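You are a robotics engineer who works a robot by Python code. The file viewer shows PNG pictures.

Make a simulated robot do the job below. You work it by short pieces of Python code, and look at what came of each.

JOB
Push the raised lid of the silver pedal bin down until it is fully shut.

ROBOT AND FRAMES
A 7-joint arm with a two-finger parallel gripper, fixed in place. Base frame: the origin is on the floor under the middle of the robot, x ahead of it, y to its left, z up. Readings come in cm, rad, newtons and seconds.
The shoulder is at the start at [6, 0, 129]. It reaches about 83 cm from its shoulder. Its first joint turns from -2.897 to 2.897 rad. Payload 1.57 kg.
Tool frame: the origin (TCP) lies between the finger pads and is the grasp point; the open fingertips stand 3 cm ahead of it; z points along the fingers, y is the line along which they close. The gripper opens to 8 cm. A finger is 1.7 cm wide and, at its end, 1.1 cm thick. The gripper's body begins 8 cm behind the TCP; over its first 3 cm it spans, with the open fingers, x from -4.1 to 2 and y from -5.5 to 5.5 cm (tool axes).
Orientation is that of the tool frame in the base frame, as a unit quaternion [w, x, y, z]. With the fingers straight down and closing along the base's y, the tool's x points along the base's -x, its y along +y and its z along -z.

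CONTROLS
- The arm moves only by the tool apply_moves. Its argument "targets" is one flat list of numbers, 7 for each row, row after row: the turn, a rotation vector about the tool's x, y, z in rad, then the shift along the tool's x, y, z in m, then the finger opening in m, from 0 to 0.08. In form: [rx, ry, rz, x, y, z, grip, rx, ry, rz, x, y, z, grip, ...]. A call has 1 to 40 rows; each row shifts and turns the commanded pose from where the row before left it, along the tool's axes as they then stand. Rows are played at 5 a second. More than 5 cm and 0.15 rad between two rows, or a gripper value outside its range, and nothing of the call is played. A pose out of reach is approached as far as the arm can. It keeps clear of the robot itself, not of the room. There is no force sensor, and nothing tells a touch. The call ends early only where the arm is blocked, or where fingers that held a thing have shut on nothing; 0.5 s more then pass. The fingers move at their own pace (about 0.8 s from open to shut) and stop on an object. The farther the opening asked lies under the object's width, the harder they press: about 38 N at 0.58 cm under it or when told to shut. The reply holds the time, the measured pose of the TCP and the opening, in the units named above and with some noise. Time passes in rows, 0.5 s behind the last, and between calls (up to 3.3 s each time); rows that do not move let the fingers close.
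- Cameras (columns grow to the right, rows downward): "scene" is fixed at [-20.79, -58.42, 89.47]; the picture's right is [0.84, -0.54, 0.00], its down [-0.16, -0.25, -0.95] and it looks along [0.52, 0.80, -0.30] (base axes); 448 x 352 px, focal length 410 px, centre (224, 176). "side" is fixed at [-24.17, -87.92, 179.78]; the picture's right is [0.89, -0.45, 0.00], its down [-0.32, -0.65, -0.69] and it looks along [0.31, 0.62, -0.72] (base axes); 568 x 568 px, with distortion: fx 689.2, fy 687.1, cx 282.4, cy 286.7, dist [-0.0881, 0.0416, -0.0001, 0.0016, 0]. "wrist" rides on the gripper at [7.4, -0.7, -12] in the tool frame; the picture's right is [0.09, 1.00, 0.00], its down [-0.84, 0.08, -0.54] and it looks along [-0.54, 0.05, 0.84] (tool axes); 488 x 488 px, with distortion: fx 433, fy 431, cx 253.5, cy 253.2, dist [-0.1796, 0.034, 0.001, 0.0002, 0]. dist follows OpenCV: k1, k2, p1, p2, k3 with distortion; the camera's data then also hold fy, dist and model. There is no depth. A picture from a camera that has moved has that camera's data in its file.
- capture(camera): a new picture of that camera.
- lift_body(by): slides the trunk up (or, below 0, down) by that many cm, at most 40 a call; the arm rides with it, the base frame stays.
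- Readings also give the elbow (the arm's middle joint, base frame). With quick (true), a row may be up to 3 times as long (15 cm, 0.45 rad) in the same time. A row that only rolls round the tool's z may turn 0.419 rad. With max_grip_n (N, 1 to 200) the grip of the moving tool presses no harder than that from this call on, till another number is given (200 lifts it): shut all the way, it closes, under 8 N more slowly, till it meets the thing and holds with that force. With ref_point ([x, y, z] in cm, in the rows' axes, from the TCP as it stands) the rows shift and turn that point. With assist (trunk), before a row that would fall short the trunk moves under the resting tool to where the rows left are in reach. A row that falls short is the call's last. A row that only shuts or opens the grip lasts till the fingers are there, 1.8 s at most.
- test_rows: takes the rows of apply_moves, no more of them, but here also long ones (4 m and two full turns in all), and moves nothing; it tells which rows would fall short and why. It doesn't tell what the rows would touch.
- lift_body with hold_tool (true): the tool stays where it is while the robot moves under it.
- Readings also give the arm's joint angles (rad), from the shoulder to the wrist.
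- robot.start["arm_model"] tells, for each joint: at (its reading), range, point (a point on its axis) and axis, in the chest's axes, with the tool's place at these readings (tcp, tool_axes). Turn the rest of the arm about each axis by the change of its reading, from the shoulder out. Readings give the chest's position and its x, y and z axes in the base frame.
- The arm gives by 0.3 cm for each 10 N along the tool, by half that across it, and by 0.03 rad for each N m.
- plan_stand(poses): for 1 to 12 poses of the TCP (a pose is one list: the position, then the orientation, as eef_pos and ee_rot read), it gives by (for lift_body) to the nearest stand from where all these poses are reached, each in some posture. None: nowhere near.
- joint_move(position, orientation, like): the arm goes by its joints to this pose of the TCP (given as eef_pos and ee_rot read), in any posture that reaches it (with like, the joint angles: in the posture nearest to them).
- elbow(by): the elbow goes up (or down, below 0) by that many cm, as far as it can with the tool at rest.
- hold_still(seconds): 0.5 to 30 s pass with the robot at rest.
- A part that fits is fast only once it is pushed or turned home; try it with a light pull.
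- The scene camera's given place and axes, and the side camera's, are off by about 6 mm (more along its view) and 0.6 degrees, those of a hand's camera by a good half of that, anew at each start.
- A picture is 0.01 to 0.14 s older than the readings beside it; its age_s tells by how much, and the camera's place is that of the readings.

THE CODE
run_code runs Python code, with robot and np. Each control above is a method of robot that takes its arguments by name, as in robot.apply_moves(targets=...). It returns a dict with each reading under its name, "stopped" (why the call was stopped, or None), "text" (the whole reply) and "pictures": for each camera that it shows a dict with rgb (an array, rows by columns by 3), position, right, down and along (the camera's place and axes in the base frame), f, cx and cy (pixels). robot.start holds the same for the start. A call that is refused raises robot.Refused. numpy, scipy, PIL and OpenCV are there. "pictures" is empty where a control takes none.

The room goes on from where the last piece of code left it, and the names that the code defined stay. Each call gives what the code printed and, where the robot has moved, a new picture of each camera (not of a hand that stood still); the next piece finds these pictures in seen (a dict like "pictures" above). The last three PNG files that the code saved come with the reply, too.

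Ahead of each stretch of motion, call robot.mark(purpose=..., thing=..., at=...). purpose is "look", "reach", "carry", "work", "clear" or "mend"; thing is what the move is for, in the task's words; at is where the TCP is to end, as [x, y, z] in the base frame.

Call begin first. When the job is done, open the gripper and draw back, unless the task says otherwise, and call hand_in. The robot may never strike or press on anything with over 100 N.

Request:
begin()

```text
The code runs in /workdir/runs/start0.
t: 0.0
eef_pos: [28.93, 16.77, 85.06]
ee_rot: [0.0, 0.0, 1.0, -0.001]
grip_width: 8.0
joint angles: [-0.478, -0.117, -0.145, 2.079, -0.017, -1.963, 0.616]
elbow: [5.15, 0.08, 98.9]
trunk travel left (down, up): [-66.5, 32.5]
chest position: [-0.09, 0.04, 128.93]
chest axes: [[1.0, 0.0, 0.0], [0.0, 1.0, 0.0], [0.0, 0.0, 1.0]]
at 0 s; pictures: scene, wrist, side
```

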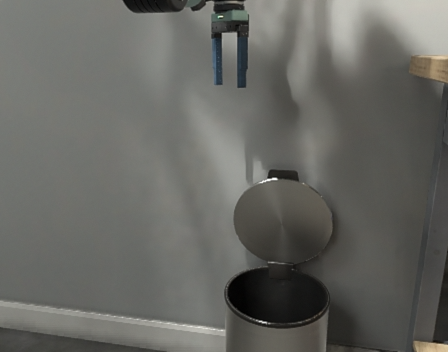

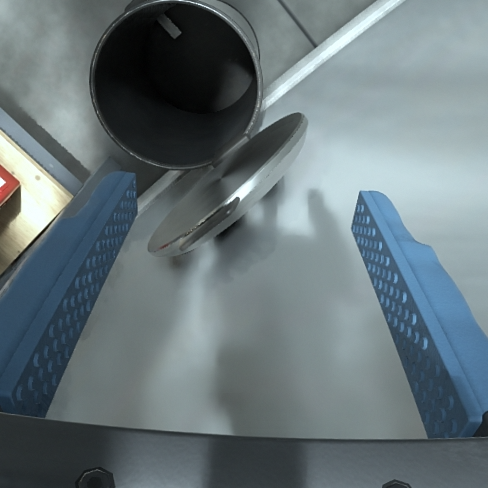

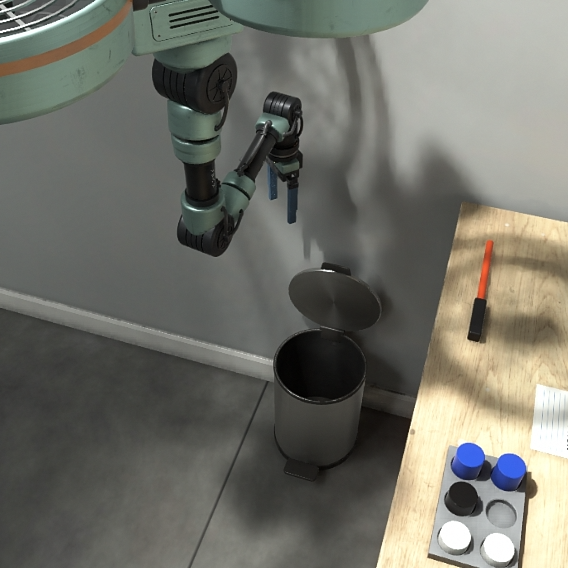

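```python
import cv2
from PIL import Image
S=robot.start
print({k:v for k,v in S.items() if k not in('pictures',)})
P=S['pictures']
for k,p in P.items():
    print(k,{a:b for a,b in p.items() if a!='rgb'})
def crop(p,box,s,name):
    im=Image.fromarray(p['rgb']).crop(box)
    im=im.resize((im.width*s,im.height*s),Image.BICUBIC); im.save(name)
crop(P['scene'],(200,150,360,352),5,'a.png')
crop(P['side'],(250,240,410,500),4,'b.png')
crop(P['wrist'],(60,0,340,280),4,'c.png')
```

```text
{'stopped': None, 'text': 't: 0.0\neef_pos: [28.93, 16.77, 85.06]\nee_rot: [0.0, 0.0, 1.0, -0.001]\ngrip_width: 8.0\njoint angles: [-0.478, -0.117, -0.145, 2.079, -0.017, -1.963, 0.616]\nelbow: [5.15, 0.08, 98.9]\ntrunk travel left (down, up): [-66.5, 32.5]\nchest position: [-0.09, 0.04, 128.93]\nchest axes: [[1.0, 0.0, 0.0], [0.0, 1.0, 0.0], [0.0, 0.0, 1.0]]', 't': 0.0, 'eef_pos': [28.93, 16.77, 85.06], 'ee_rot': [0.0, 0.0, 1.0, -0.001], 'grip_width': 8.0, 'joint angles': [-0.478, -0.117, -0.145, 2.079, -0.017, -1.963, 0.616], 'elbow': [5.15, 0.08, 98.9], 'trunk travel left (down, up)': [-66.5, 32.5], 'chest position': [-0.09, 0.04, 128.93], 'chest axes': [[1.0, 0.0, 0.0], [0.0, 1.0, 0.0], [0.0, 0.0, 1.0]], 'arm_model': {'at': [-0.4777, -0.11711, -0.14539, 2.07939, -0.01798, -1.9635, 0.6154], 'range': [[-2.86234, 2.86234], [-1.15192, 2.16421], [-2.56563, 2.56563], [0.03491, 2.56563], [-2.86234, 2.86234], [-2.00713, 2.00713], [-3.00197, 3.00197]], 'point': [[6.0, 0.0, 9.0], [6.0, 0.0, 0.0], [5.07, -0.48, -8.94], [5.33, 0.14, -30.14], [13.48, 5.98, -29.26], [28.87, 16.85, -21.46], [28.87, 16.85, -28.46]], 'axis': [[0.0, 0.0, -1.0], [0.4597, -0.8881, 0.0], [-0.1037, -0.0537, -0.9932], [0.5827, -0.8125, -0.0169], [0.7545, 0.5332, 0.3827], [0.5772, -0.8166, -0.0003], [-0.0001, 0.0002, -1.0]], 'slides':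 [False, False, False, False, False, False, False], 'tcp': [28.87, 16.86, -43.96], 'tool_axes': [[-1.0, 0.0001, 0.0001], [0.0001, 1.0, 0.0002], [-0.0001, 0.0002, -1.0]]}}
scene {'position': array([-20.79, -58.42,  89.47]), 'right': array([ 0.8393, -0.5437,  0.    ]), 'down': array([-0.1648, -0.2544, -0.953 ]), 'along': array([ 0.5182,  0.7998, -0.3031]), 'f': 410.5, 'cx': 224.0, 'cy': 176.0, 'age_s': 0.037}
wrist {'position': array([21.44, 16.21, 97.02]), 'right': array([-9.200e-02,  9.958e-01, -3.000e-04]), 'down': array([0.8376, 0.0776, 0.5407]), 'along': array([ 0.5385,  0.0495, -0.8412]), 'f': 433.0, 'cx': 253.5, 'cy': 253.2, 'fy': 431.0, 'dist': array([-0.1796,  0.034 ,  0.001 ,  0.0002,  0.    ]), 'model': 'radial', 'age_s': 0.044}
side {'position': array([-24.17, -87.92, 179.78]), 'right': array([ 0.8938, -0.4486,  0.    ]), 'down': array([-0.3241, -0.6459, -0.6912]), 'along': array([ 0.31  ,  0.6178, -0.7227]), 'f': 689.2, 'cx': 282.4, 'cy': 286.7, 'fy': 687.1, 'dist': array([-0.0881,  0.0416, -0.0001,  0.0016,  0.    ]), 'model': 'radial', 'age_s': 0.049}
at 0 s; pictures: a.png, b.png, c.png
```

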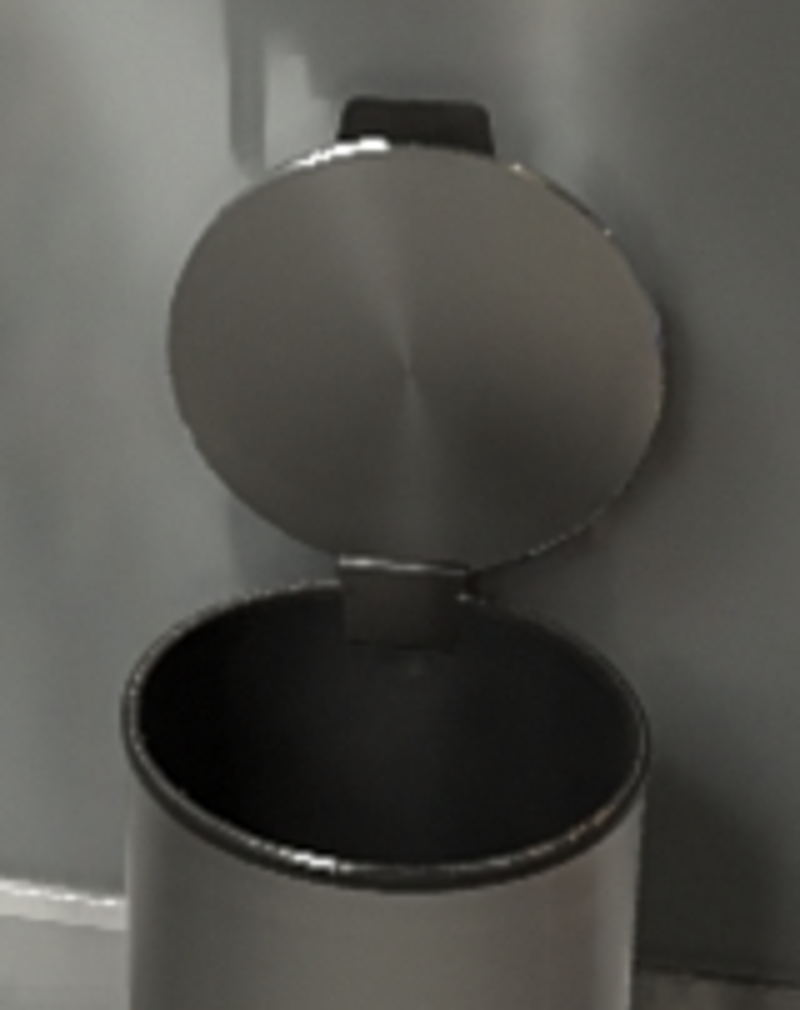

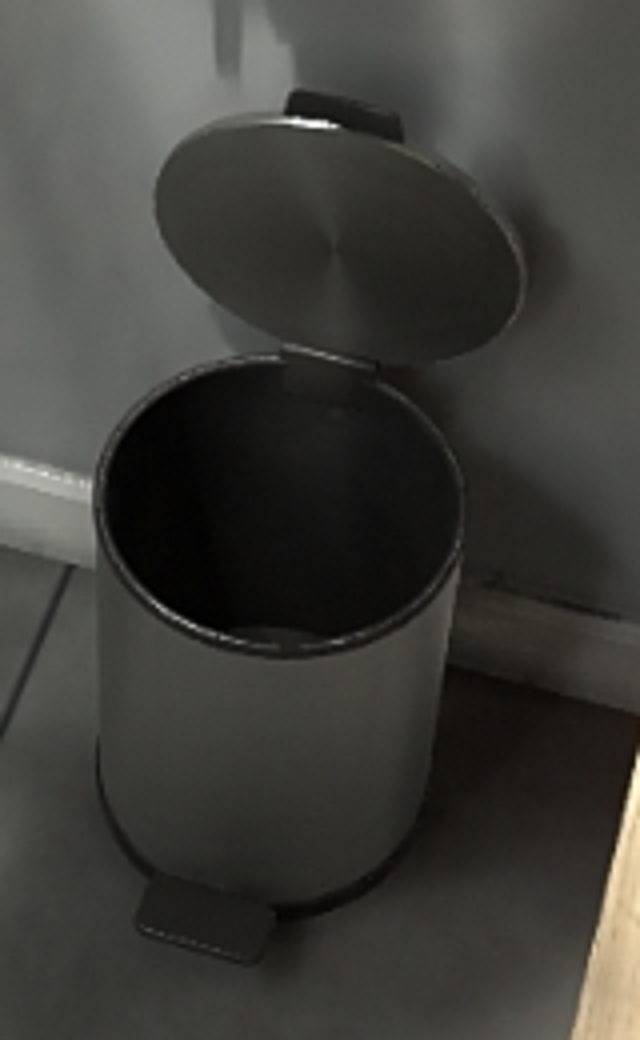

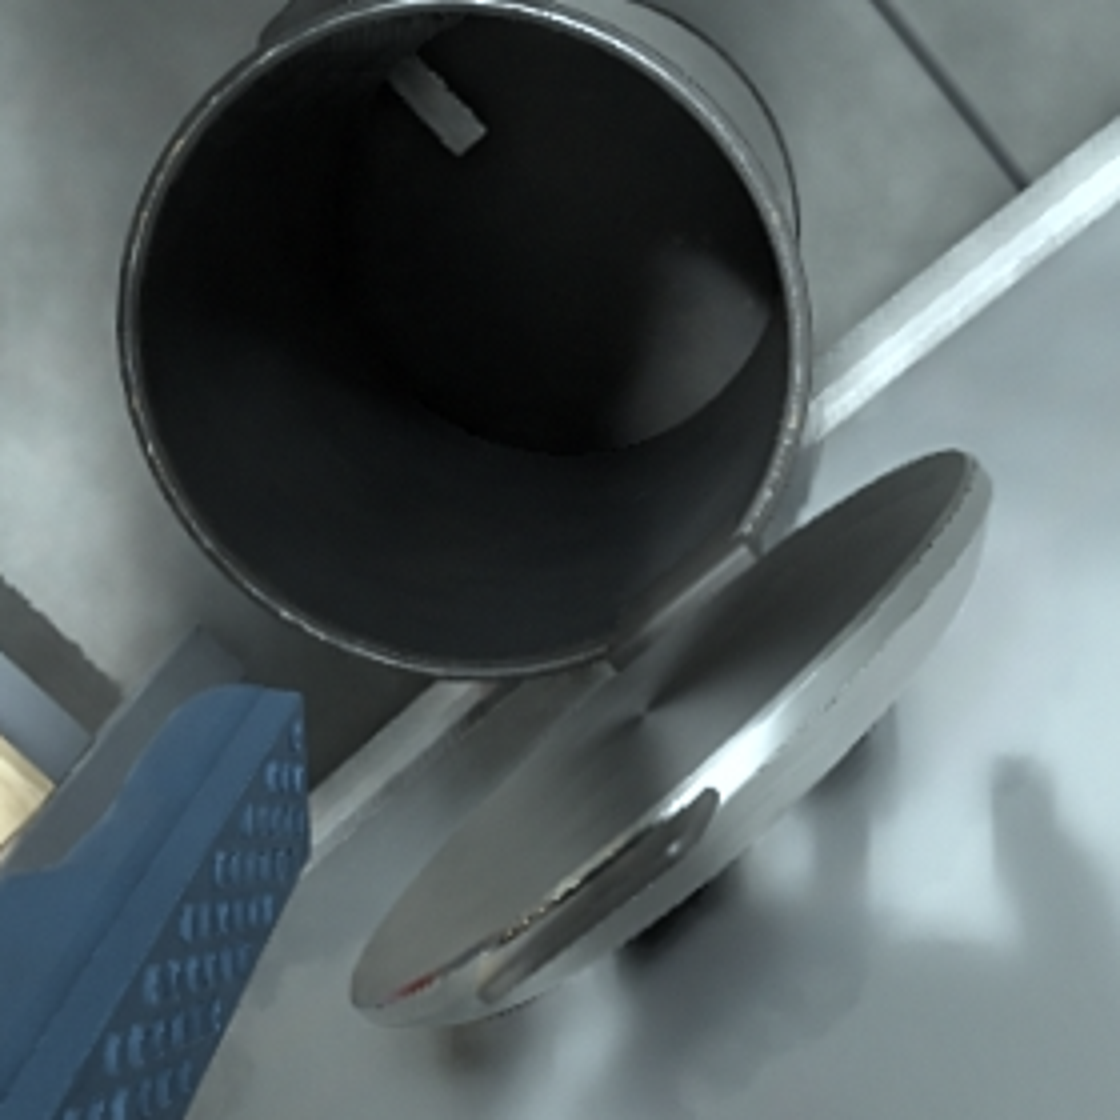

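```python
from scipy.optimize import least_squares
from scipy.spatial.transform import Rotation as Rot
def KD(p):
    K=np.array([[p['f'],0,p['cx']],[0,p.get('fy',p['f']),p['cy']],[0,0,1.]])
    return K,np.array(p.get('dist',np.zeros(5)),float)
def Rc(p): return np.array([p['right'],p['down'],p['along']],float)
def ray(p,uv):
    K,D=KD(p)
    n=cv2.undistortPointsIter(np.array([[uv]],float),K,D,None,None,(3,100,1e-9))[0,0]
    d=Rc(p).T@np.array([n[0],n[1],1.]); return np.array(p['position'],float),d/np.linalg.norm(d)
def proj(p,X):
    K,D=KD(p); X=np.atleast_2d(X).astype(float)
    Y=(X-p['position'])@Rc(p).T
    return cv2.projectPoints(Y,np.zeros(3),np.zeros(3),K,D)[0][:,0]
def tri(obs):
    A=np.zeros((3,3));b=np.zeros(3)
    for p,uv in obs:
        o,d=ray(p,uv);M=np.eye(3)-np.outer(d,d);A+=M;b+=M@o
    X=np.linalg.solve(A,b)
    return X,[np.round(proj(p,X)[0]-uv,1) for p,uv in obs]
def onz(p,uv,z):
    o,d=ray(p,uv);return o+d*(z-o[2])/d[2]
sc=lambda x,y:(200+(x+.5)/5-.5,150+(y+.5)/5-.5)
sd=lambda x,y:(250+(x+.5)/4-.5,240+(y+.5)/4-.5)
wr=lambda x,y:(60+(x+.5)/4-.5,(y+.5)/4-.5)
A,B,W=P['scene'],P['side'],P['wrist']
print('lid centre',tri([(A,sc(409,372)),(B,sd(335,247)),(W,wr(645,714))]))
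print('hinge L',tri([(A,sc(339,560)),(B,sd(283,346)),(W,wr(750,545))]))
print('hinge R',tri([(A,sc(468,570)),(B,sd(378,367)),(W,wr(612,660))]))
print('tab L',tri([(A,sc(350,99)),(B,sd(292,90)),(W,wr(715,795))]))
print('tab R',tri([(A,sc(485,104)),(B,sd(400,113)),(W,wr(487,995))]))
rim={'A':[sc(*q) for q in [(123,715),(150,655),(230,605),(320,582),(520,606),(600,660),(648,745),(620,820),(530,870),(410,890),(290,872),(180,815)]],
'B':[sd(*q) for q in [(94,500),(120,425),(190,372),(260,354),(420,412),(464,510),(440,590),(370,642),(285,658),(190,632),(120,570)]],
'W':[wr(*q) for q in [(118,320),(145,190),(230,75),(350,12),(600,25),(720,120),(790,240),(812,380),(785,490),(600,658),(480,678),(330,645),(210,555),(140,440)]]}
lid={'A':[sc(*q) for q in [(168,340),(190,250),(260,180),(400,147),(520,170),(610,235),(662,360),(630,480),(540,550),(300,543),(200,450)]],
'B':[sd(*q) for q in [(155,200),(180,145),(250,120),(330,127),(420,160),(490,215),(523,280),(500,335),(430,363),(250,330),(185,270)]],
'W':[wr(*q) for q in [(353,995),(385,920),(470,815),(850,495),(920,456),(965,455),(965,500),(900,595),(790,715),(560,895),(450,970),(380,1003)]]}
cams={'A':A,'B':B,'W':W}
def circ_res(c,n,r,pts):
    out=[]
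    u=np.cross(n,[0.3,0.5,0.81]);u/=np.linalg.norm(u);v=np.cross(n,u)
    t=np.linspace(0,2*np.pi,1500)
    C=c+r*(np.outer(np.cos(t),u)+np.outer(np.sin(t),v))
    for k,l in pts.items():
        q=proj(cams[k],C)
        for uv in l:
            d=np.linalg.norm(q-uv,axis=1);i=min(d.argmin(),len(t)-2)
            e=q[i+1]-q[i];e/=np.linalg.norm(e);w=uv-q[i]
            out.append(e[0]*w[1]-e[1]*w[0])
    return np.array(out)
r1=least_squares(lambda x:circ_res(x[:3],np.array([0,0,1.]),x[3],rim),[28,3,35,11],diff_step=1e-4)
print('rim',r1.x,np.round(r1.fun,1))
nv=lambda a,e:np.array([np.cos(a)*np.cos(e),np.sin(a)*np.cos(e),np.sin(e)])
c0=tri([(A,sc(409,372)),(B,sd(335,247)),(W,wr(645,714))])[0]
r2=least_squares(lambda x:circ_res(x[:3],nv(x[4],x[5]),x[3],lid),[*c0,11,0.8,0.05],diff_step=1e-4)
print('lid',r2.x,np.degrees(r2.x[4:]),np.round(r2.fun,1))
```

```text
lid centre (array([42.77787146, 14.18905758, 46.73353643]), [array([-2.6, -1.5]), array([2.7, 1.8]), array([ 0.9, -0.4])])
hinge L (array([40.84191059, 16.97889594, 35.10570017]), [array([-2.9, -0.8]), array([2.2, 1.1]), array([-0.4,  0.8])])
hinge R (array([45.62676871, 12.19264179, 35.35767196]), [array([-2.8, -0.9]), array([2.3, 1.2]), array([-0.3,  0.2])])
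tab L (array([39.51292377, 16.17348536, 60.82979613]), [array([-4.2, -0.1]), array([1.2, 1.7]), array([-3. ,  7.4])])
tab R (array([44.46945872, 11.25560962, 61.19402186]), [array([-1.9, -0.8]), array([1.8, 1.1]), array([0.4, 0.1])])
rim [34.97561641  6.1084146  33.78587681 12.49351941] [-3.4 -3.6 -2.5 -1.   1.2  0.7  1.6  2.2  1.4  1.5  0.7 -1.1  2.5  2.8
  2.3  2.1 -1.6 -4.5 -3.8 -2.5 -1.2 -0.8  0.2  1.   0.9  0.4 -0.8  0.2
 -0.6 -0.3  0.9  1.2 -0.1 -0.4  0.   0.3  0.8]
lid [42.87606775 14.23803354 46.6893994  12.51066058  0.77840657  0.0886801 ] [44.59941145  5.08099519] [ 2.6  2.1  2.   2.   0.1 -1.4 -2.1 -2.3 -0.9  0.8  2.1 -2.6 -3.1 -1.5
  0.2  1.3  2.3  2.8  3.1  2.3 -1.1 -0.8 -1.4  0.5  0.6 -0.4 -1.5 -0.5
  0.  -0.6 -1.6  1.   0.3 -0.9]
at 0 s; pictures: none, as the robot has not moved
```

```python
crop(P['scene'],(190,0,270,100),10,'a.png')
crop(P['side'],(245,130,325,240),10,'b.png')
crop(P['wrist'],(0,0,488,488),2,'c.png')
```

```text
at 0 s; pictures: a.png, b.png, c.png
```

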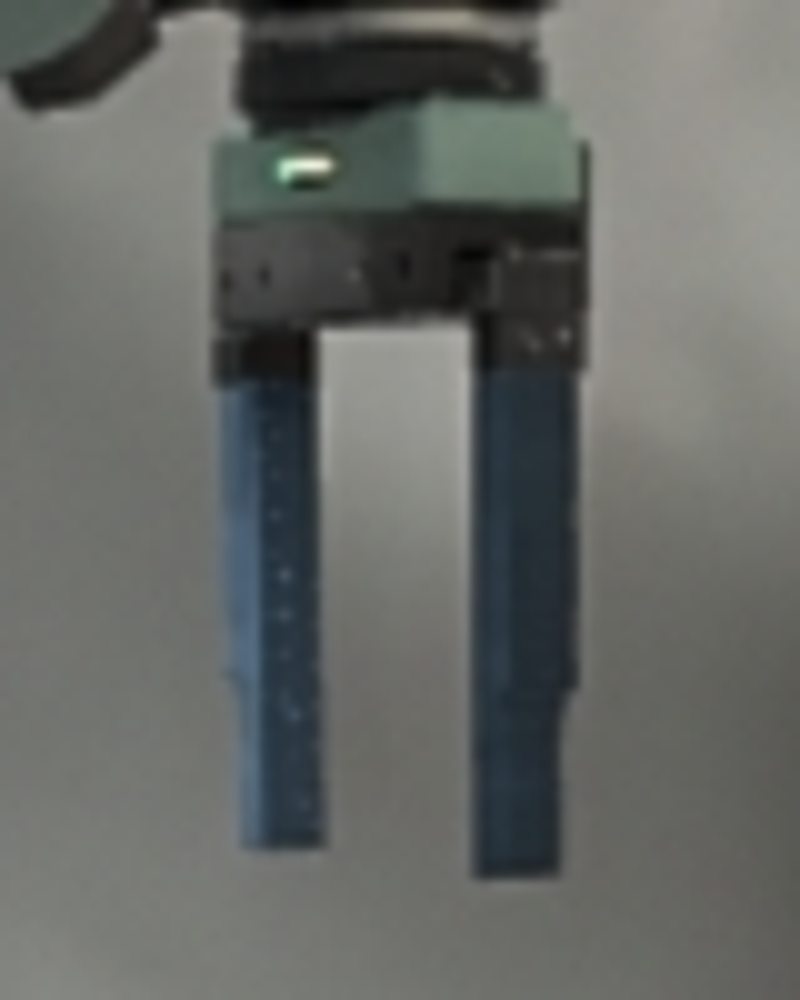

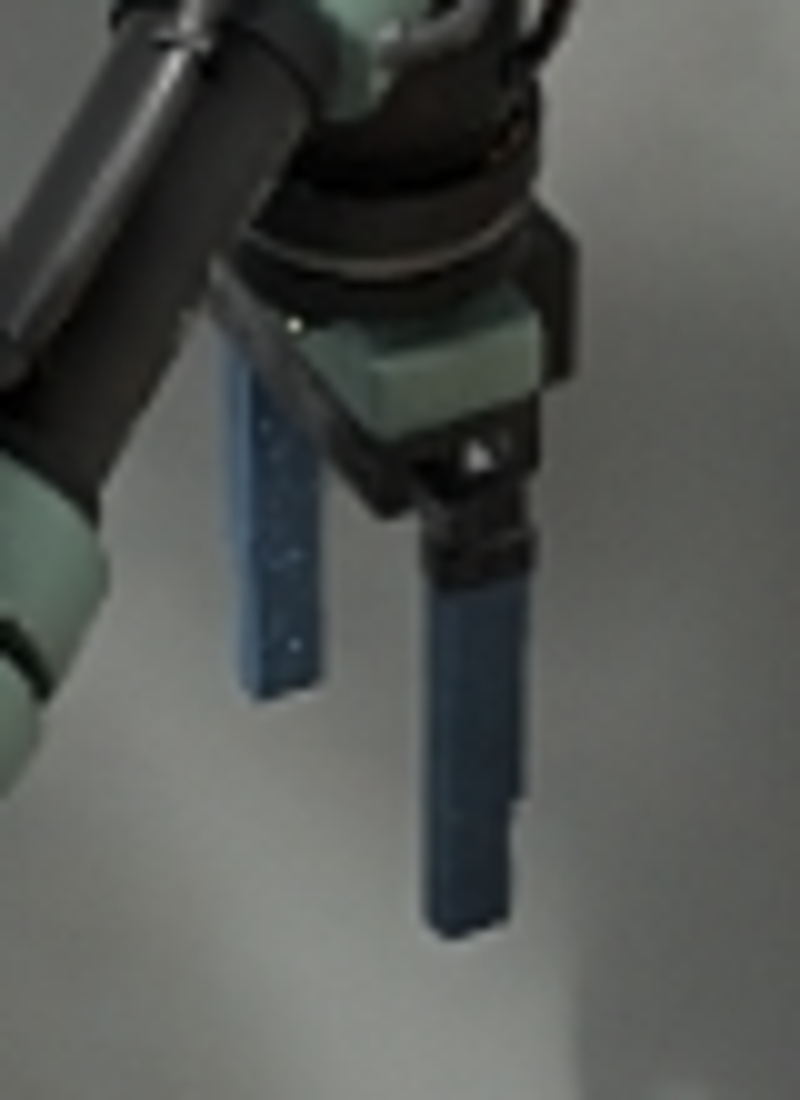

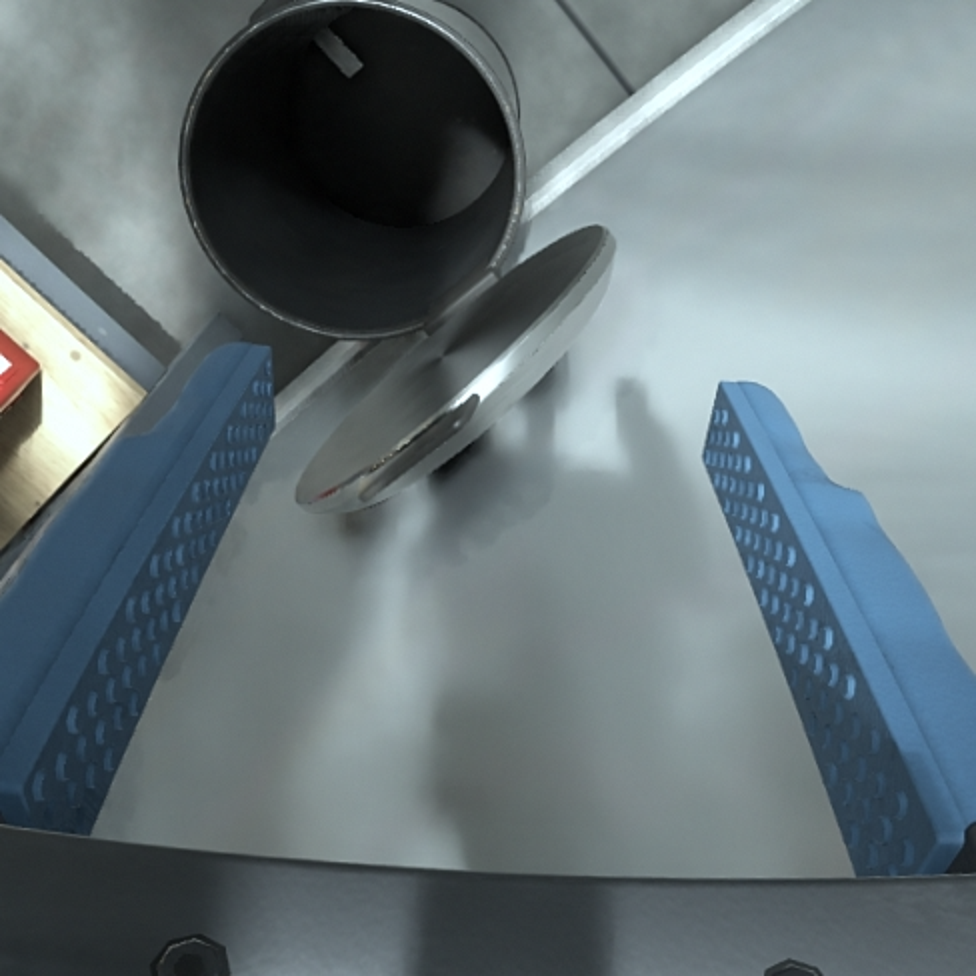

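```python
def cropg(p,box,s,name,g=0.7):
    a=(255*(p['rgb']/255.)**g).astype(np.uint8)
    im=Image.fromarray(a).crop(box)
    im=im.resize((im.width*s,im.height*s),Image.BICUBIC); im.save(name)
cropg(P['scene'],(0,252,448,352),3,'a.png')
cropg(P['side'],(0,260,440,568),3,'b.png')
cropg(P['wrist'],(120,0,420,300),4,'c.png',1)
```

```text
at 0 s; pictures: a.png, b.png, c.png
```

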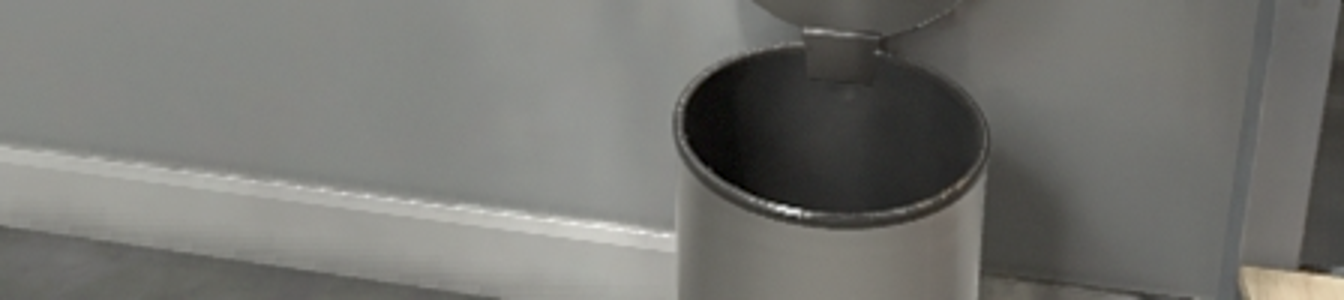

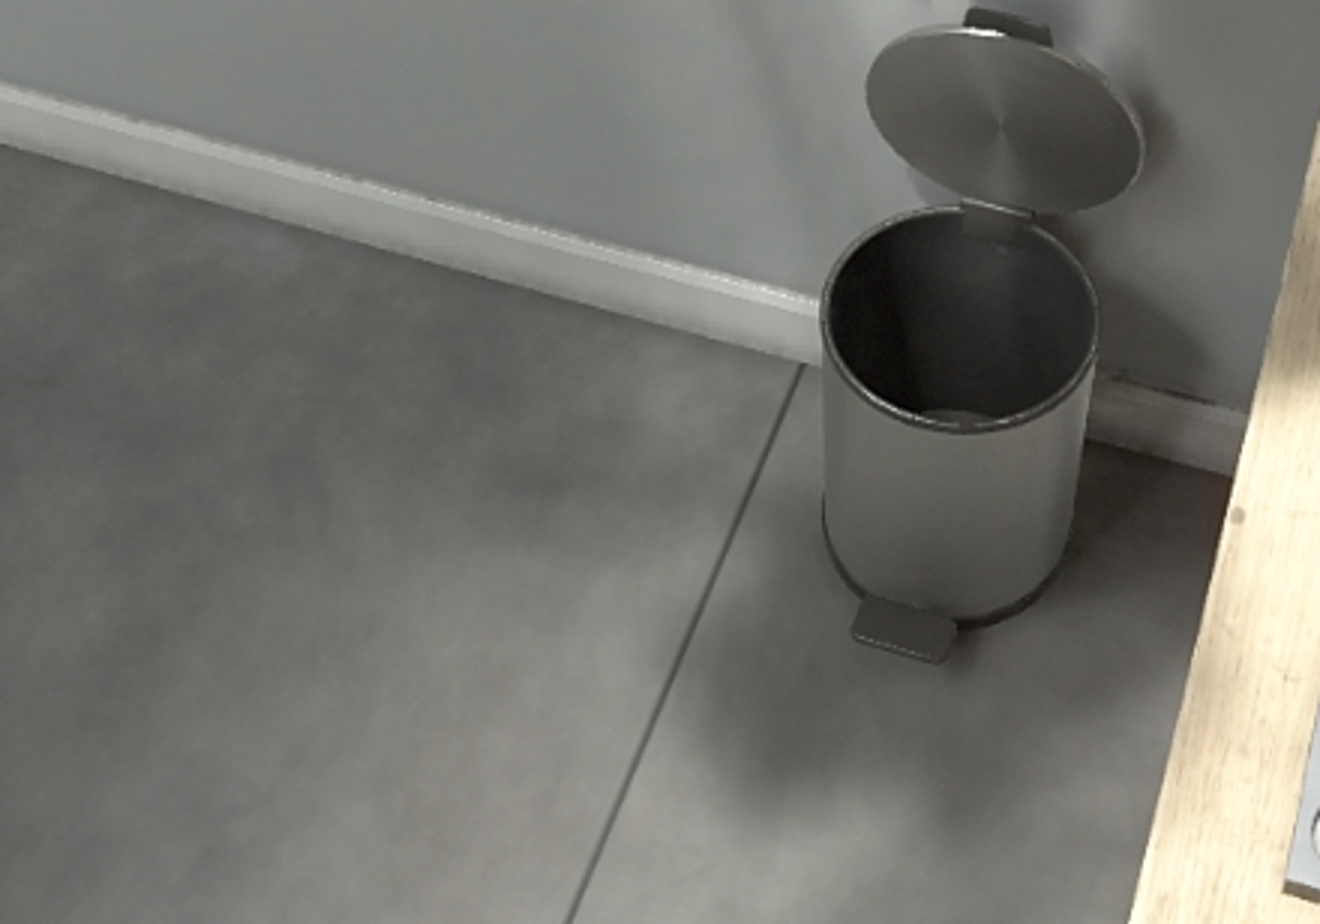

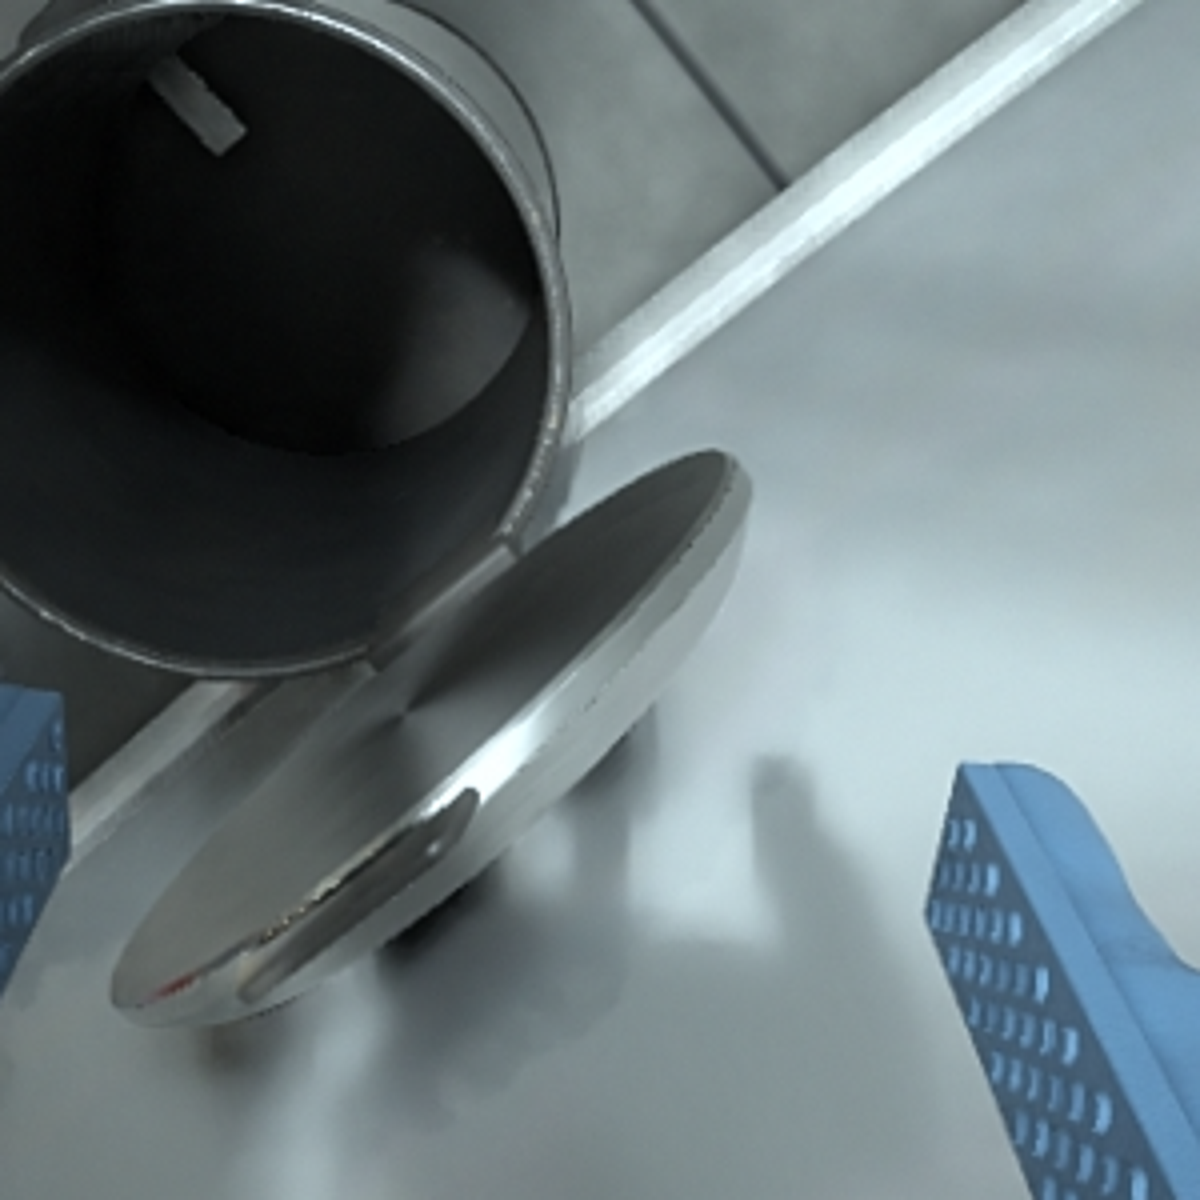

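```python
def cv(o,s): return lambda x,y:np.array((o[0]+(x+.5)/s-.5,o[1]+(y+.5)/s-.5))
a10,b10,w2=cv((190,0),10),cv((245,130),10),cv((0,0),2)
a3,b3,w4=cv((0,252),3),cv((0,260),3),cv((120,0),4)
T=np.array([28.87,16.83,85.0])
known=[('A',a10(292,849),T+[0,4,-3]),('A',a10(516,878),T+[0,-4.55,-3]),
('B',b10(290,693),T+[0,4,-3]),('B',b10(478,932),T+[0,-5.0,-3]),
('W',w2(271,346),T+[-.85,-4,-3]),('W',w2(274,425),T+[.85,-4,-3]),('W',w2(721,381),T+[-.85,4,-3]),('W',w2(703,456),T+[.85,4,-3])]
base={'A':A,'B':B,'W':W}
for k,uv,X in known: print(k,np.round(proj(base[k],X)[0]-uv,1))
pts=[[('A',sc(409,372)),('B',sd(335,247)),('W',wr(645,714))],
[('A',sc(339,560)),('B',sd(283,346)),('W',wr(750,545))],
[('A',sc(468,570)),('B',sd(378,367)),('W',wr(612,660))],
[('A',sc(418,100)),('B',sd(347,100)),('W',wr(585,920))]]
fl={'B':[b3(*q) for q in [(0,143),(400,255),(803,362),(1090,440),(1230,476)]],'A':[a3(*q) for q in [(0,226),(250,262),(500,298)]],'W':[w4(*q) for q in [(1028,0),(785,188),(575,358),(200,683),(70,797)]]}
tp={'B':[b3(*q) for q in [(0,80),(400,186),(815,295),(1245,410)]],'A':[a3(*q) for q in [(0,143),(350,189),(672,231),(1000,274)]],'W':[w4(*q) for q in [(1145,0),(850,225),(570,445),(75,860)]]}
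def adj(p,d):
    q=dict(p);R=Rot.from_rotvec(d[:3]).as_matrix()
    for k in('right','down','along'): q[k]=R@p[k]
    q['position']=p['position']+d[3:6];return q
def line_res(a,d,z,L):
    n=np.array([np.cos(a),np.sin(a),0]);t=np.array([-n[1],n[0],0]);p0=n*d+[0,0,z];out=[]
    for k,l in L.items():
        for uv in l:
            o,r=ray(cams[k],uv);m=np.cross(t,p0-o);m/=np.linalg.norm(m);out.append(m@r*cams[k]['f'])
    return out
def F(x):
    out=[]
    for i,k in enumerate('ABW'):
        d=x[6*i:6*i+6];cams[k]=adj(base[k],d);s=.6 if k=='W' else 1
        out+=list(d[:3]/(.007*s)*.6)+list(d[3:]/(.5*s)*.6)
    for k,uv,X in known: out+=list((proj(cams[k],X)[0]-uv)*(0.2 if k=='W' else 1))
    y=x[18:]
    out+=list(circ_res(y[:3],np.array([0,0,1.]),y[3],rim)*.6)
    out+=list(circ_res(y[4:7],nv(y[8],y[9]),y[7],lid)*.6)
    out+=line_res(y[10],y[11],0,fl)+line_res(y[10],y[12],y[13],tp)
    Xs=[y[4:7],y[14:17],y[17:20],y[20:23]]
    for X,ob in zip(Xs,pts):
        for k,uv in ob: out+=list(proj(cams[k],X)[0]-uv)
    X=np.array([y[23],y[24],0])
    out+=list(proj(cams['B'],X)[0]-b3(803,362))+list(proj(cams['W'],X)[0]-w4(785,188))
    return np.array(out)
x0=np.r_[np.zeros(18),r1.x,r2.x,.78,48,50,8,40.8,17,35.1,45.6,12.2,35.3,42,13.7,61,onz(B,b3(803,362),0)[:2]]
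def J(x):
    f=F(x);return np.array([(F(x+1e-4*e)-f)/1e-4 for e in np.eye(len(x))]).T
r=least_squares(F,x0,jac=J,x_scale='jac',max_nfev=25)
np.set_printoptions(suppress=True,precision=3,linewidth=150)
F(r.x);y=r.x[18:];sig=np.sqrt(np.diag(np.linalg.inv(r.jac.T@r.jac)))[18:]*.6
print(r.x[:18].reshape(3,6));print('rms',np.sqrt(np.mean(r.fun**2)))
print('rim',y[:4],sig[:4]);print('lid',y[4:8],np.degrees(y[8:10]));print('wall',np.degrees(y[10]),y[11:14],sig[11:14]);print(y[14:23].reshape(3,3))
n=nv(y[10],0);t=np.array([-n[1],n[0],0])
for nm,X in [('rim',y[:3]),('lidc',y[4:7]),('hL',y[14:17]),('hR',y[17:20]),('tab',y[20:23]),('tcp',T)]: print(nm,round(X@n,2),round(X@t,2),round(X[2],2))
```

```text
A [-1.1 -3.8]
A [-1.4 -3.9]
B [ 2.7 -0.4]
B [ 2.4 -0.8]
W [12.8  4.5]
W [12.6  4.5]
W [-2.7  4.7]
W [-2.6  5.1]
[[ 0.007  0.005  0.002  0.202  0.354  0.401]
 [-0.002 -0.005  0.     0.124  0.128 -0.028]
 [ 0.    -0.001 -0.002  0.408  0.219 -0.462]]
rms 0.3898550324257425
rim [35.243  6.446 34.246 12.351] [0.164 0.132 0.15  0.046]
lid [42.919 14.414 47.272 12.377] [44.56   5.149]
wall 45.3437455632 [43.393 44.912  9.906] [0.217 0.216 0.208]
[[40.951 17.183 35.676]
 [45.756 12.453 35.844]
 [42.149 13.783 61.607]]
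rim 29.36 -20.54 34.25
lidc 40.42 -20.4 47.27
hL 41.01 -17.05 35.68
hR 41.02 -23.8 35.84
tab 39.43 -20.29 61.61
tcp 32.26 -8.71 85.0
at 0 s; pictures: none, as the robot has not moved
```

```python
lc=y[4:7].copy();ln=nv(y[8],y[9]);lr=y[7]
up=np.cross(ln,t);up/=np.linalg.norm(up);print(up)
def prof(uv):
    o,d=ray(cams['W'],uv);out=[]
    for h in (0.5,1,1.5,2,2.5,3):
        s=(h-(o-lc)@ln)/(d@ln);X=o+s*d-lc
        out.append(round(float(np.hypot(X@t,X@up)),1))
    return out
print('band');
for q in [(748,500),(700,580),(590,705)]: print(q,prof(w4(*q)))
print('sil')
for q in [(752,490),(745,550),(715,630),(655,705),(570,795),(480,872),(385,945),(320,990),(250,1018),(170,1027)]: print(q,prof(w4(*q)))
print('tab')
for q in [(345,885),(362,918),(250,1000),(445,852)]: print(q,prof(w4(*q)))
X,e=tri([(cams['A'],(411,56)),(cams['B'],(462,202))]);print('table corner',X,X@n,X@t,e)
for uv in [(462,202),(420,390),(377,567)]:
    Y=onz(cams['B'],uv,X[2]);print(Y,Y@n,Y@t)
```

```text
[-0.063 -0.064  0.996]
band
(748, 500) [12.6, 12.1, 12.0, 12.5, 13.4, 14.6]
(700, 580) [12.8, 11.4, 10.3, 9.6, 9.4, 9.8]
(590, 705) [13.1, 11.2, 9.3, 7.5, 5.9, 4.8]
sil
(752, 490) [12.7, 12.3, 12.4, 13.0, 14.1, 15.5]
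(745, 550) [14.1, 12.9, 11.9, 11.2, 11.0, 11.3]
(715, 630) [16.4, 14.7, 13.2, 11.8, 10.6, 9.6]
(655, 705) [17.1, 15.3, 13.6, 11.9, 10.3, 8.8]
(570, 795) [17.7, 15.9, 14.0, 12.2, 10.4, 8.6]
(480, 872) [17.6, 15.7, 13.9, 12.1, 10.3, 8.5]
(385, 945) [17.3, 15.5, 13.8, 12.1, 10.4, 8.9]
(320, 990) [17.0, 15.3, 13.7, 12.2, 10.8, 9.6]
(250, 1018) [15.7, 14.2, 12.8, 11.6, 10.7, 10.1]
(170, 1027) [13.4, 12.5, 12.0, 11.9, 12.3, 13.1]
tab
(345, 885) [10.7, 8.8, 7.0, 5.7, 5.0, 5.3]
(362, 918) [14.3, 12.4, 10.6, 8.9, 7.3, 6.1]
(250, 1000) [14.5, 13.0, 11.6, 10.6, 9.9, 9.6]
(445, 852) [14.3, 12.3, 10.3, 8.3, 6.4, 4.6]
table corner [60.966 -3.938 87.77 ] 40.049141222827444 -46.13516732184541 [array([0.2, 0. ]), array([-0.2, -0. ])]
[60.975 -3.967 87.77 ] 40.034543431589896 -46.16150034272683
[ 25.407 -40.061  87.77 ] -10.63953705071512 -46.2292872783824
[  3.757 -61.711  87.77 ] -41.257257279546174 -46.04608363809829
at 0 s; pictures: none, as the robot has not moved
```

```python
Z=np.array([0,0,1.]);n=nv(np.radians(45.2),0);t=np.array([-n[1],n[0],0])
rimc=y[:3].copy();tabc=y[20:23].copy()
t0=float(np.mean([rimc@t,lc@t,tabc@t]));print(t0,rimc@n,lc@n,tabc@n)
def Rt(a):
    a=np.radians(a);z=np.sin(a)*n-np.cos(a)*Z;x=-np.cos(a)*n-np.sin(a)*Z
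    return Rot.from_matrix(np.array([x,np.cross(z,x),z]).T)
def tip_pose(N,z,a,tt=None):
    R=Rt(a);return (N*n+(t0 if tt is None else tt)*t+z*Z-R.apply([0,0,3]),R)
def q(R): return list(np.roll(R.as_quat(),1))
def cur(r): return np.array(r['eef_pos'],float),Rot.from_quat(np.roll(r['ee_rot'],-1))
def rows(start,poses,grips):
    p,R=start;out=[]
    for (p2,R2),g in zip(poses,np.broadcast_to(grips,len(poses))):
        out+=[*(R.inv()*R2).as_rotvec(),*(R.inv().apply(p2-p)/100),float(g)];p,R=p2,R2
    a=np.array(out).reshape(-1,7);print(len(a),'rows; max turn',np.linalg.norm(a[:,:3],axis=1).max().round(3),'max shift',np.linalg.norm(a[:,3:6],axis=1).max().round(4))
    return [float(v) for v in out]
keys=[tip_pose(41,65,35),tip_pose(42.5,60.2,35),tip_pose(28,53,25),tip_pose(20.5,37,12)]
print(robot.plan_stand(poses=[[*map(float,p),*map(float,q(R))] for p,R in keys])['text'])
# the same path as it would be with the trunk 15 cm lower
print(robot.test_rows(targets=rows(cur(S),[(p+15*Z,R) for p,R in keys],0))['text'])
```

```text
-20.319467837124442 29.407626517553208 40.46982561591841 39.479625072855676
by: -30.0
4 rows; max turn 0.988 max shift 0.1721
every row is in reach
at 0 s; pictures: scene, wrist, side
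```

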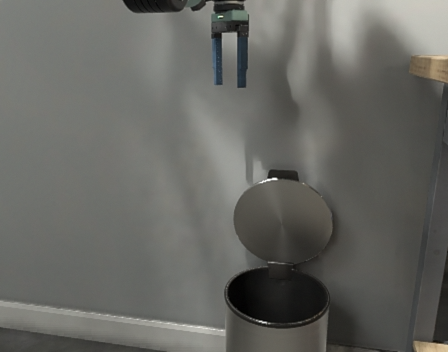

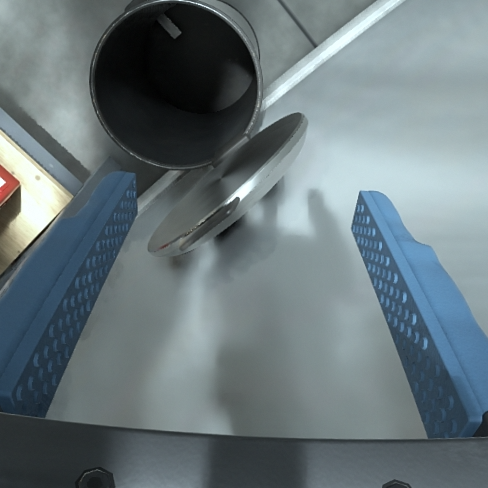

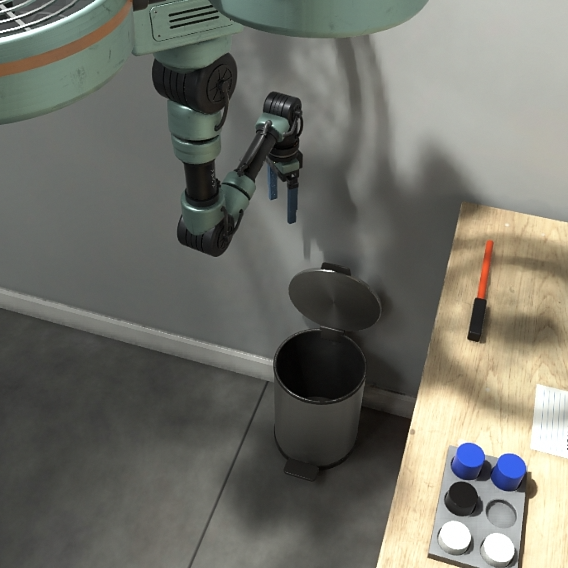

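```python
goal=tip_pose(41.0,64.5,35)
robot.mark(purpose='reach',thing='raised lid of the silver pedal bin',at=[float(v) for v in goal[0]])
r=robot.lift_body(by=-15);print(r['text'])
p0,R0=cur(r)
tip0=p0+R0.apply([0,0,3]);tip1=goal[0]+goal[1].apply([0,0,3])
dv=(R0.inv()*goal[1]).as_rotvec()
poses=[]
N=11
for i in range(1,N+1):
    u=i/N;s=u*u*(3-2*u)
    R=R0*Rot.from_rotvec(dv*s);tp_=tip0+(tip1-tip0)*s;tp_[2]=tip0[2]+(tip1[2]-tip0[2])*s**2
    poses.append((tp_-R.apply([0,0,3]),R))
if r['stopped'] is None and tip0[2]>64.5:
    r=robot.apply_moves(targets=rows((p0,R0),poses,np.clip(np.linspace(.07,-.02,N),0,.08)));print(r['text'],goal[0],q(goal[1]))
    Q=r['pictures']
    crop(Q['scene'],(200,100,360,300),5,'a.png');crop(Q['side'],(250,180,410,380),5,'b.png');crop(Q['wrist'],(0,0,488,488),2,'c.png')
```

```text
t: 2.3
eef_pos: [29.01, 16.86, 70.07]
ee_rot: [0.0, 0.0, 1.0, -0.001]
grip_width: 8.0
joint angles: [-0.49, -0.115, -0.134, 2.08, -0.016, -1.965, 0.618]
elbow: [5.42, -0.04, 84.06]
trunk travel left (down, up): [-51.5, 47.5]
chest position: [0.02, 0.01, 113.92]
chest axes: [[1.0, 0.0, 0.0], [0.0, 1.0, 0.0], [0.0, 0.0, 1.0]]
11 rows; max turn 0.134 max shift 0.0188
t: 4.8
eef_pos: [41.99, 13.47, 66.9]
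ee_rot: [0.278, -0.367, 0.88, 0.115]
grip_width: 0.0
joint angles: [-0.387, -0.201, 0.19, 1.911, 0.382, -1.206, -0.625]
elbow: [3.62, -1.6, 84.03]
joints allow a turn about the tool's z of: [3.665, -2.443]
trunk travel left (down, up): [-51.5, 47.5]
chest position: [0.02, 0.01, 113.92]
chest axes: [[1.0, 0.0, 0.0], [0.0, 1.0, 0.0], [0.0, 0.0, 1.0]] [42.096 13.554 66.957] [np.float64(0.27761466644747246), np.float64(-0.36650896331391414), np.float64(0.8804812331646007), np.float64(0.1155598322461689)]
Traceback (most recent call last):
  File "code8", line 17, in <module>
    crop(Q['scene'],(200,100,360,300),5,'a.png');crop(Q['side'],(250,180,410,380),5,'b.png');crop(Q['wrist'],(0,0,488,488),2,'c.png')
         ~^^^^^^^^^
KeyError: 'scene'
at 5 s; pictures: scene, wrist, side
```

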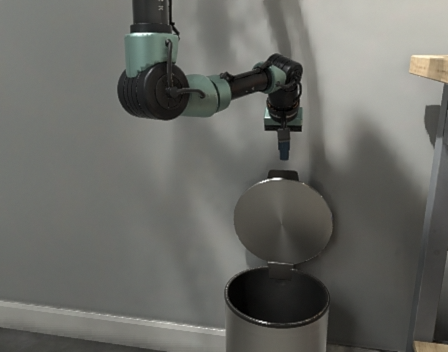

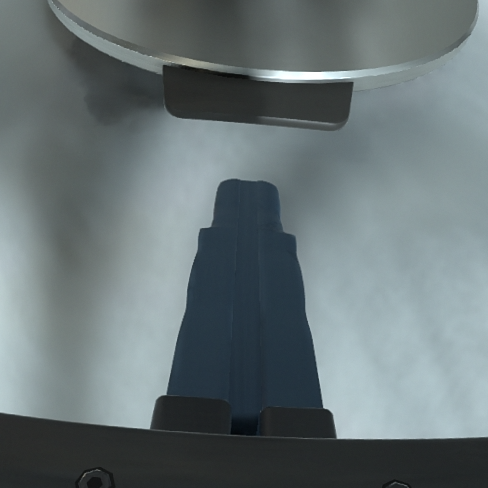

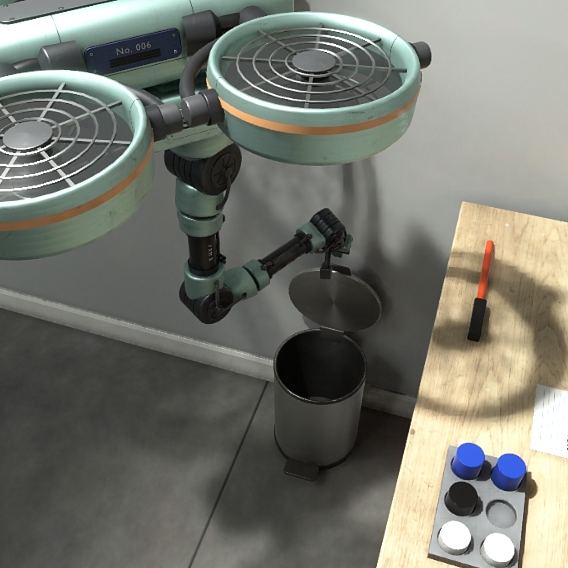

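```python
Q=seen;W2=Q['wrist'];rlast=r
X,e=tri([(cams['W'],wr(585,920)),(W2,(256,123))]);print(X@n,X@t,X[2],e)
X,e=tri([(W,wr(585,920)),(W2,(256,123))]);print(X@n,X@t,X[2],e)
im=cv2.resize(W2['rgb'],None,fx=2,fy=2,interpolation=cv2.INTER_CUBIC)
th=np.linspace(0,np.pi,60)
C=lc+lr*(np.outer(np.cos(th),t)+np.outer(np.sin(th),up))
p,R=cur(r)
for uv in proj(W2,np.vstack([C,tabc,p+R.apply([.85,0,3]),p+R.apply([.85,1.1,3]),p+R.apply([.85,-1.1,3])])): cv2.circle(im,tuple(int(v) for v in uv*2+.5),3,(255,0,0),-1)
Image.fromarray(im).save('c.png')
crop(Q['scene'],(240,110,330,200),10,'a.png')
print(proj(cams['A'],[p+R.apply([.85,0,3]),tabc]))
```

```text
39.59432752253342 -20.340303745487642 61.29561404007281 [array([-0.2,  0.7]), array([ 1.3, -1. ])]
39.25612728535236 -20.30740511501693 61.52185327375466 [array([-0.4,  1.3]), array([ 2.6, -2. ])]
[[283.576 159.927]
 [282.549 170.104]]
at 5 s; pictures: c.png, a.png
```

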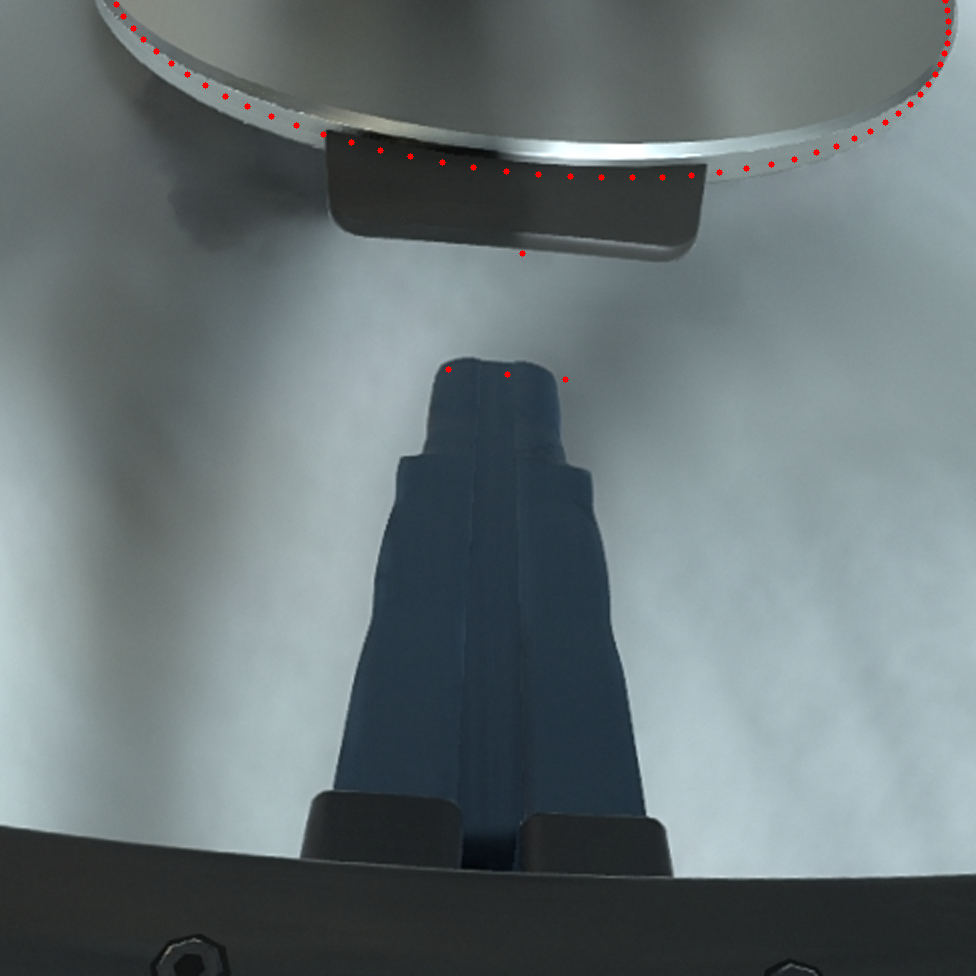

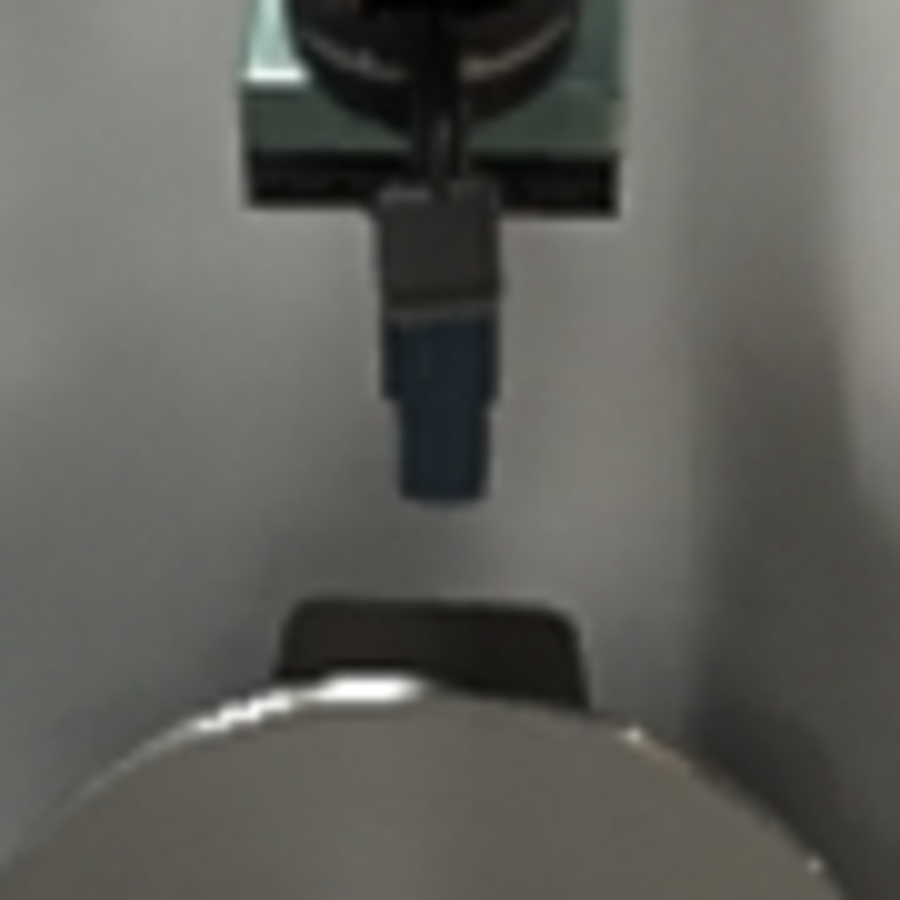

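```python
H=np.array([41.8,34.9]);L=12.45;E=-0.27
def arc(th,rr,h,a):
    c,s=np.cos(np.radians(th)),np.sin(np.radians(th))
    k=H+(L+rr)*np.array([-c,s])+(E+h)*np.array([s,c])
    k=k+.85*np.array([np.cos(np.radians(a)),np.sin(np.radians(a))])
    return tip_pose(k[0],k[1],a)
poses=[tip_pose(41.4,63.8,35),tip_pose(42.0,62.6,35),tip_pose(42.45,61.3,35),tip_pose(42.45,60.3,35)]
for th,rr,h,a in [(83.3,11.6,2.5,35),(81,11.0,2.5,35),(78,10.5,2.5,35),(74.5,10.2,2.5,34.5),(70.5,10,2.55,34),(66,9.8,2.6,33),(61.5,9.6,2.7,32),(57,9.4,2.75,31),(52.5,9.2,2.8,29.5),(48,9.1,2.85,28),(43.5,9,2.9,26.5),(40,9,2.9,25)]:
    poses.append(arc(th,rr,h,a))
tg=rows(cur(rlast),poses,0)
tr=robot.test_rows(targets=tg)['text'];print(tr)
if 'every row is in reach' in tr:
    robot.mark(purpose='work',thing='raised lid of the silver pedal bin',at=[float(v) for v in poses[-1][0]])
    rlast=robot.apply_moves(targets=tg);print(rlast['text'],poses[-1][0])
```

```text
16 rows; max turn 0.026 max shift 0.0165
every row is in reach
t: 8.4
eef_pos: [33.07, 4.65, 53.68]
ee_rot: [0.202, -0.374, 0.901, 0.086]
grip_width: 0.0
joint angles: [-0.351, -0.379, 0.279, 1.658, 0.457, -0.99, -0.876]
elbow: [-1.57, -3.67, 84.95]
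joints allow a turn about the tool's z of: [5.76, -4.538]
trunk travel left (down, up): [-51.5, 47.5]
chest position: [0.02, 0.01, 113.92]
chest axes: [[1.0, 0.0, 0.0], [0.0, 1.0, 0.0], [0.0, 0.0, 1.0]] [33.134  4.529 53.781]
at 8 s; pictures: scene, wrist, side
```

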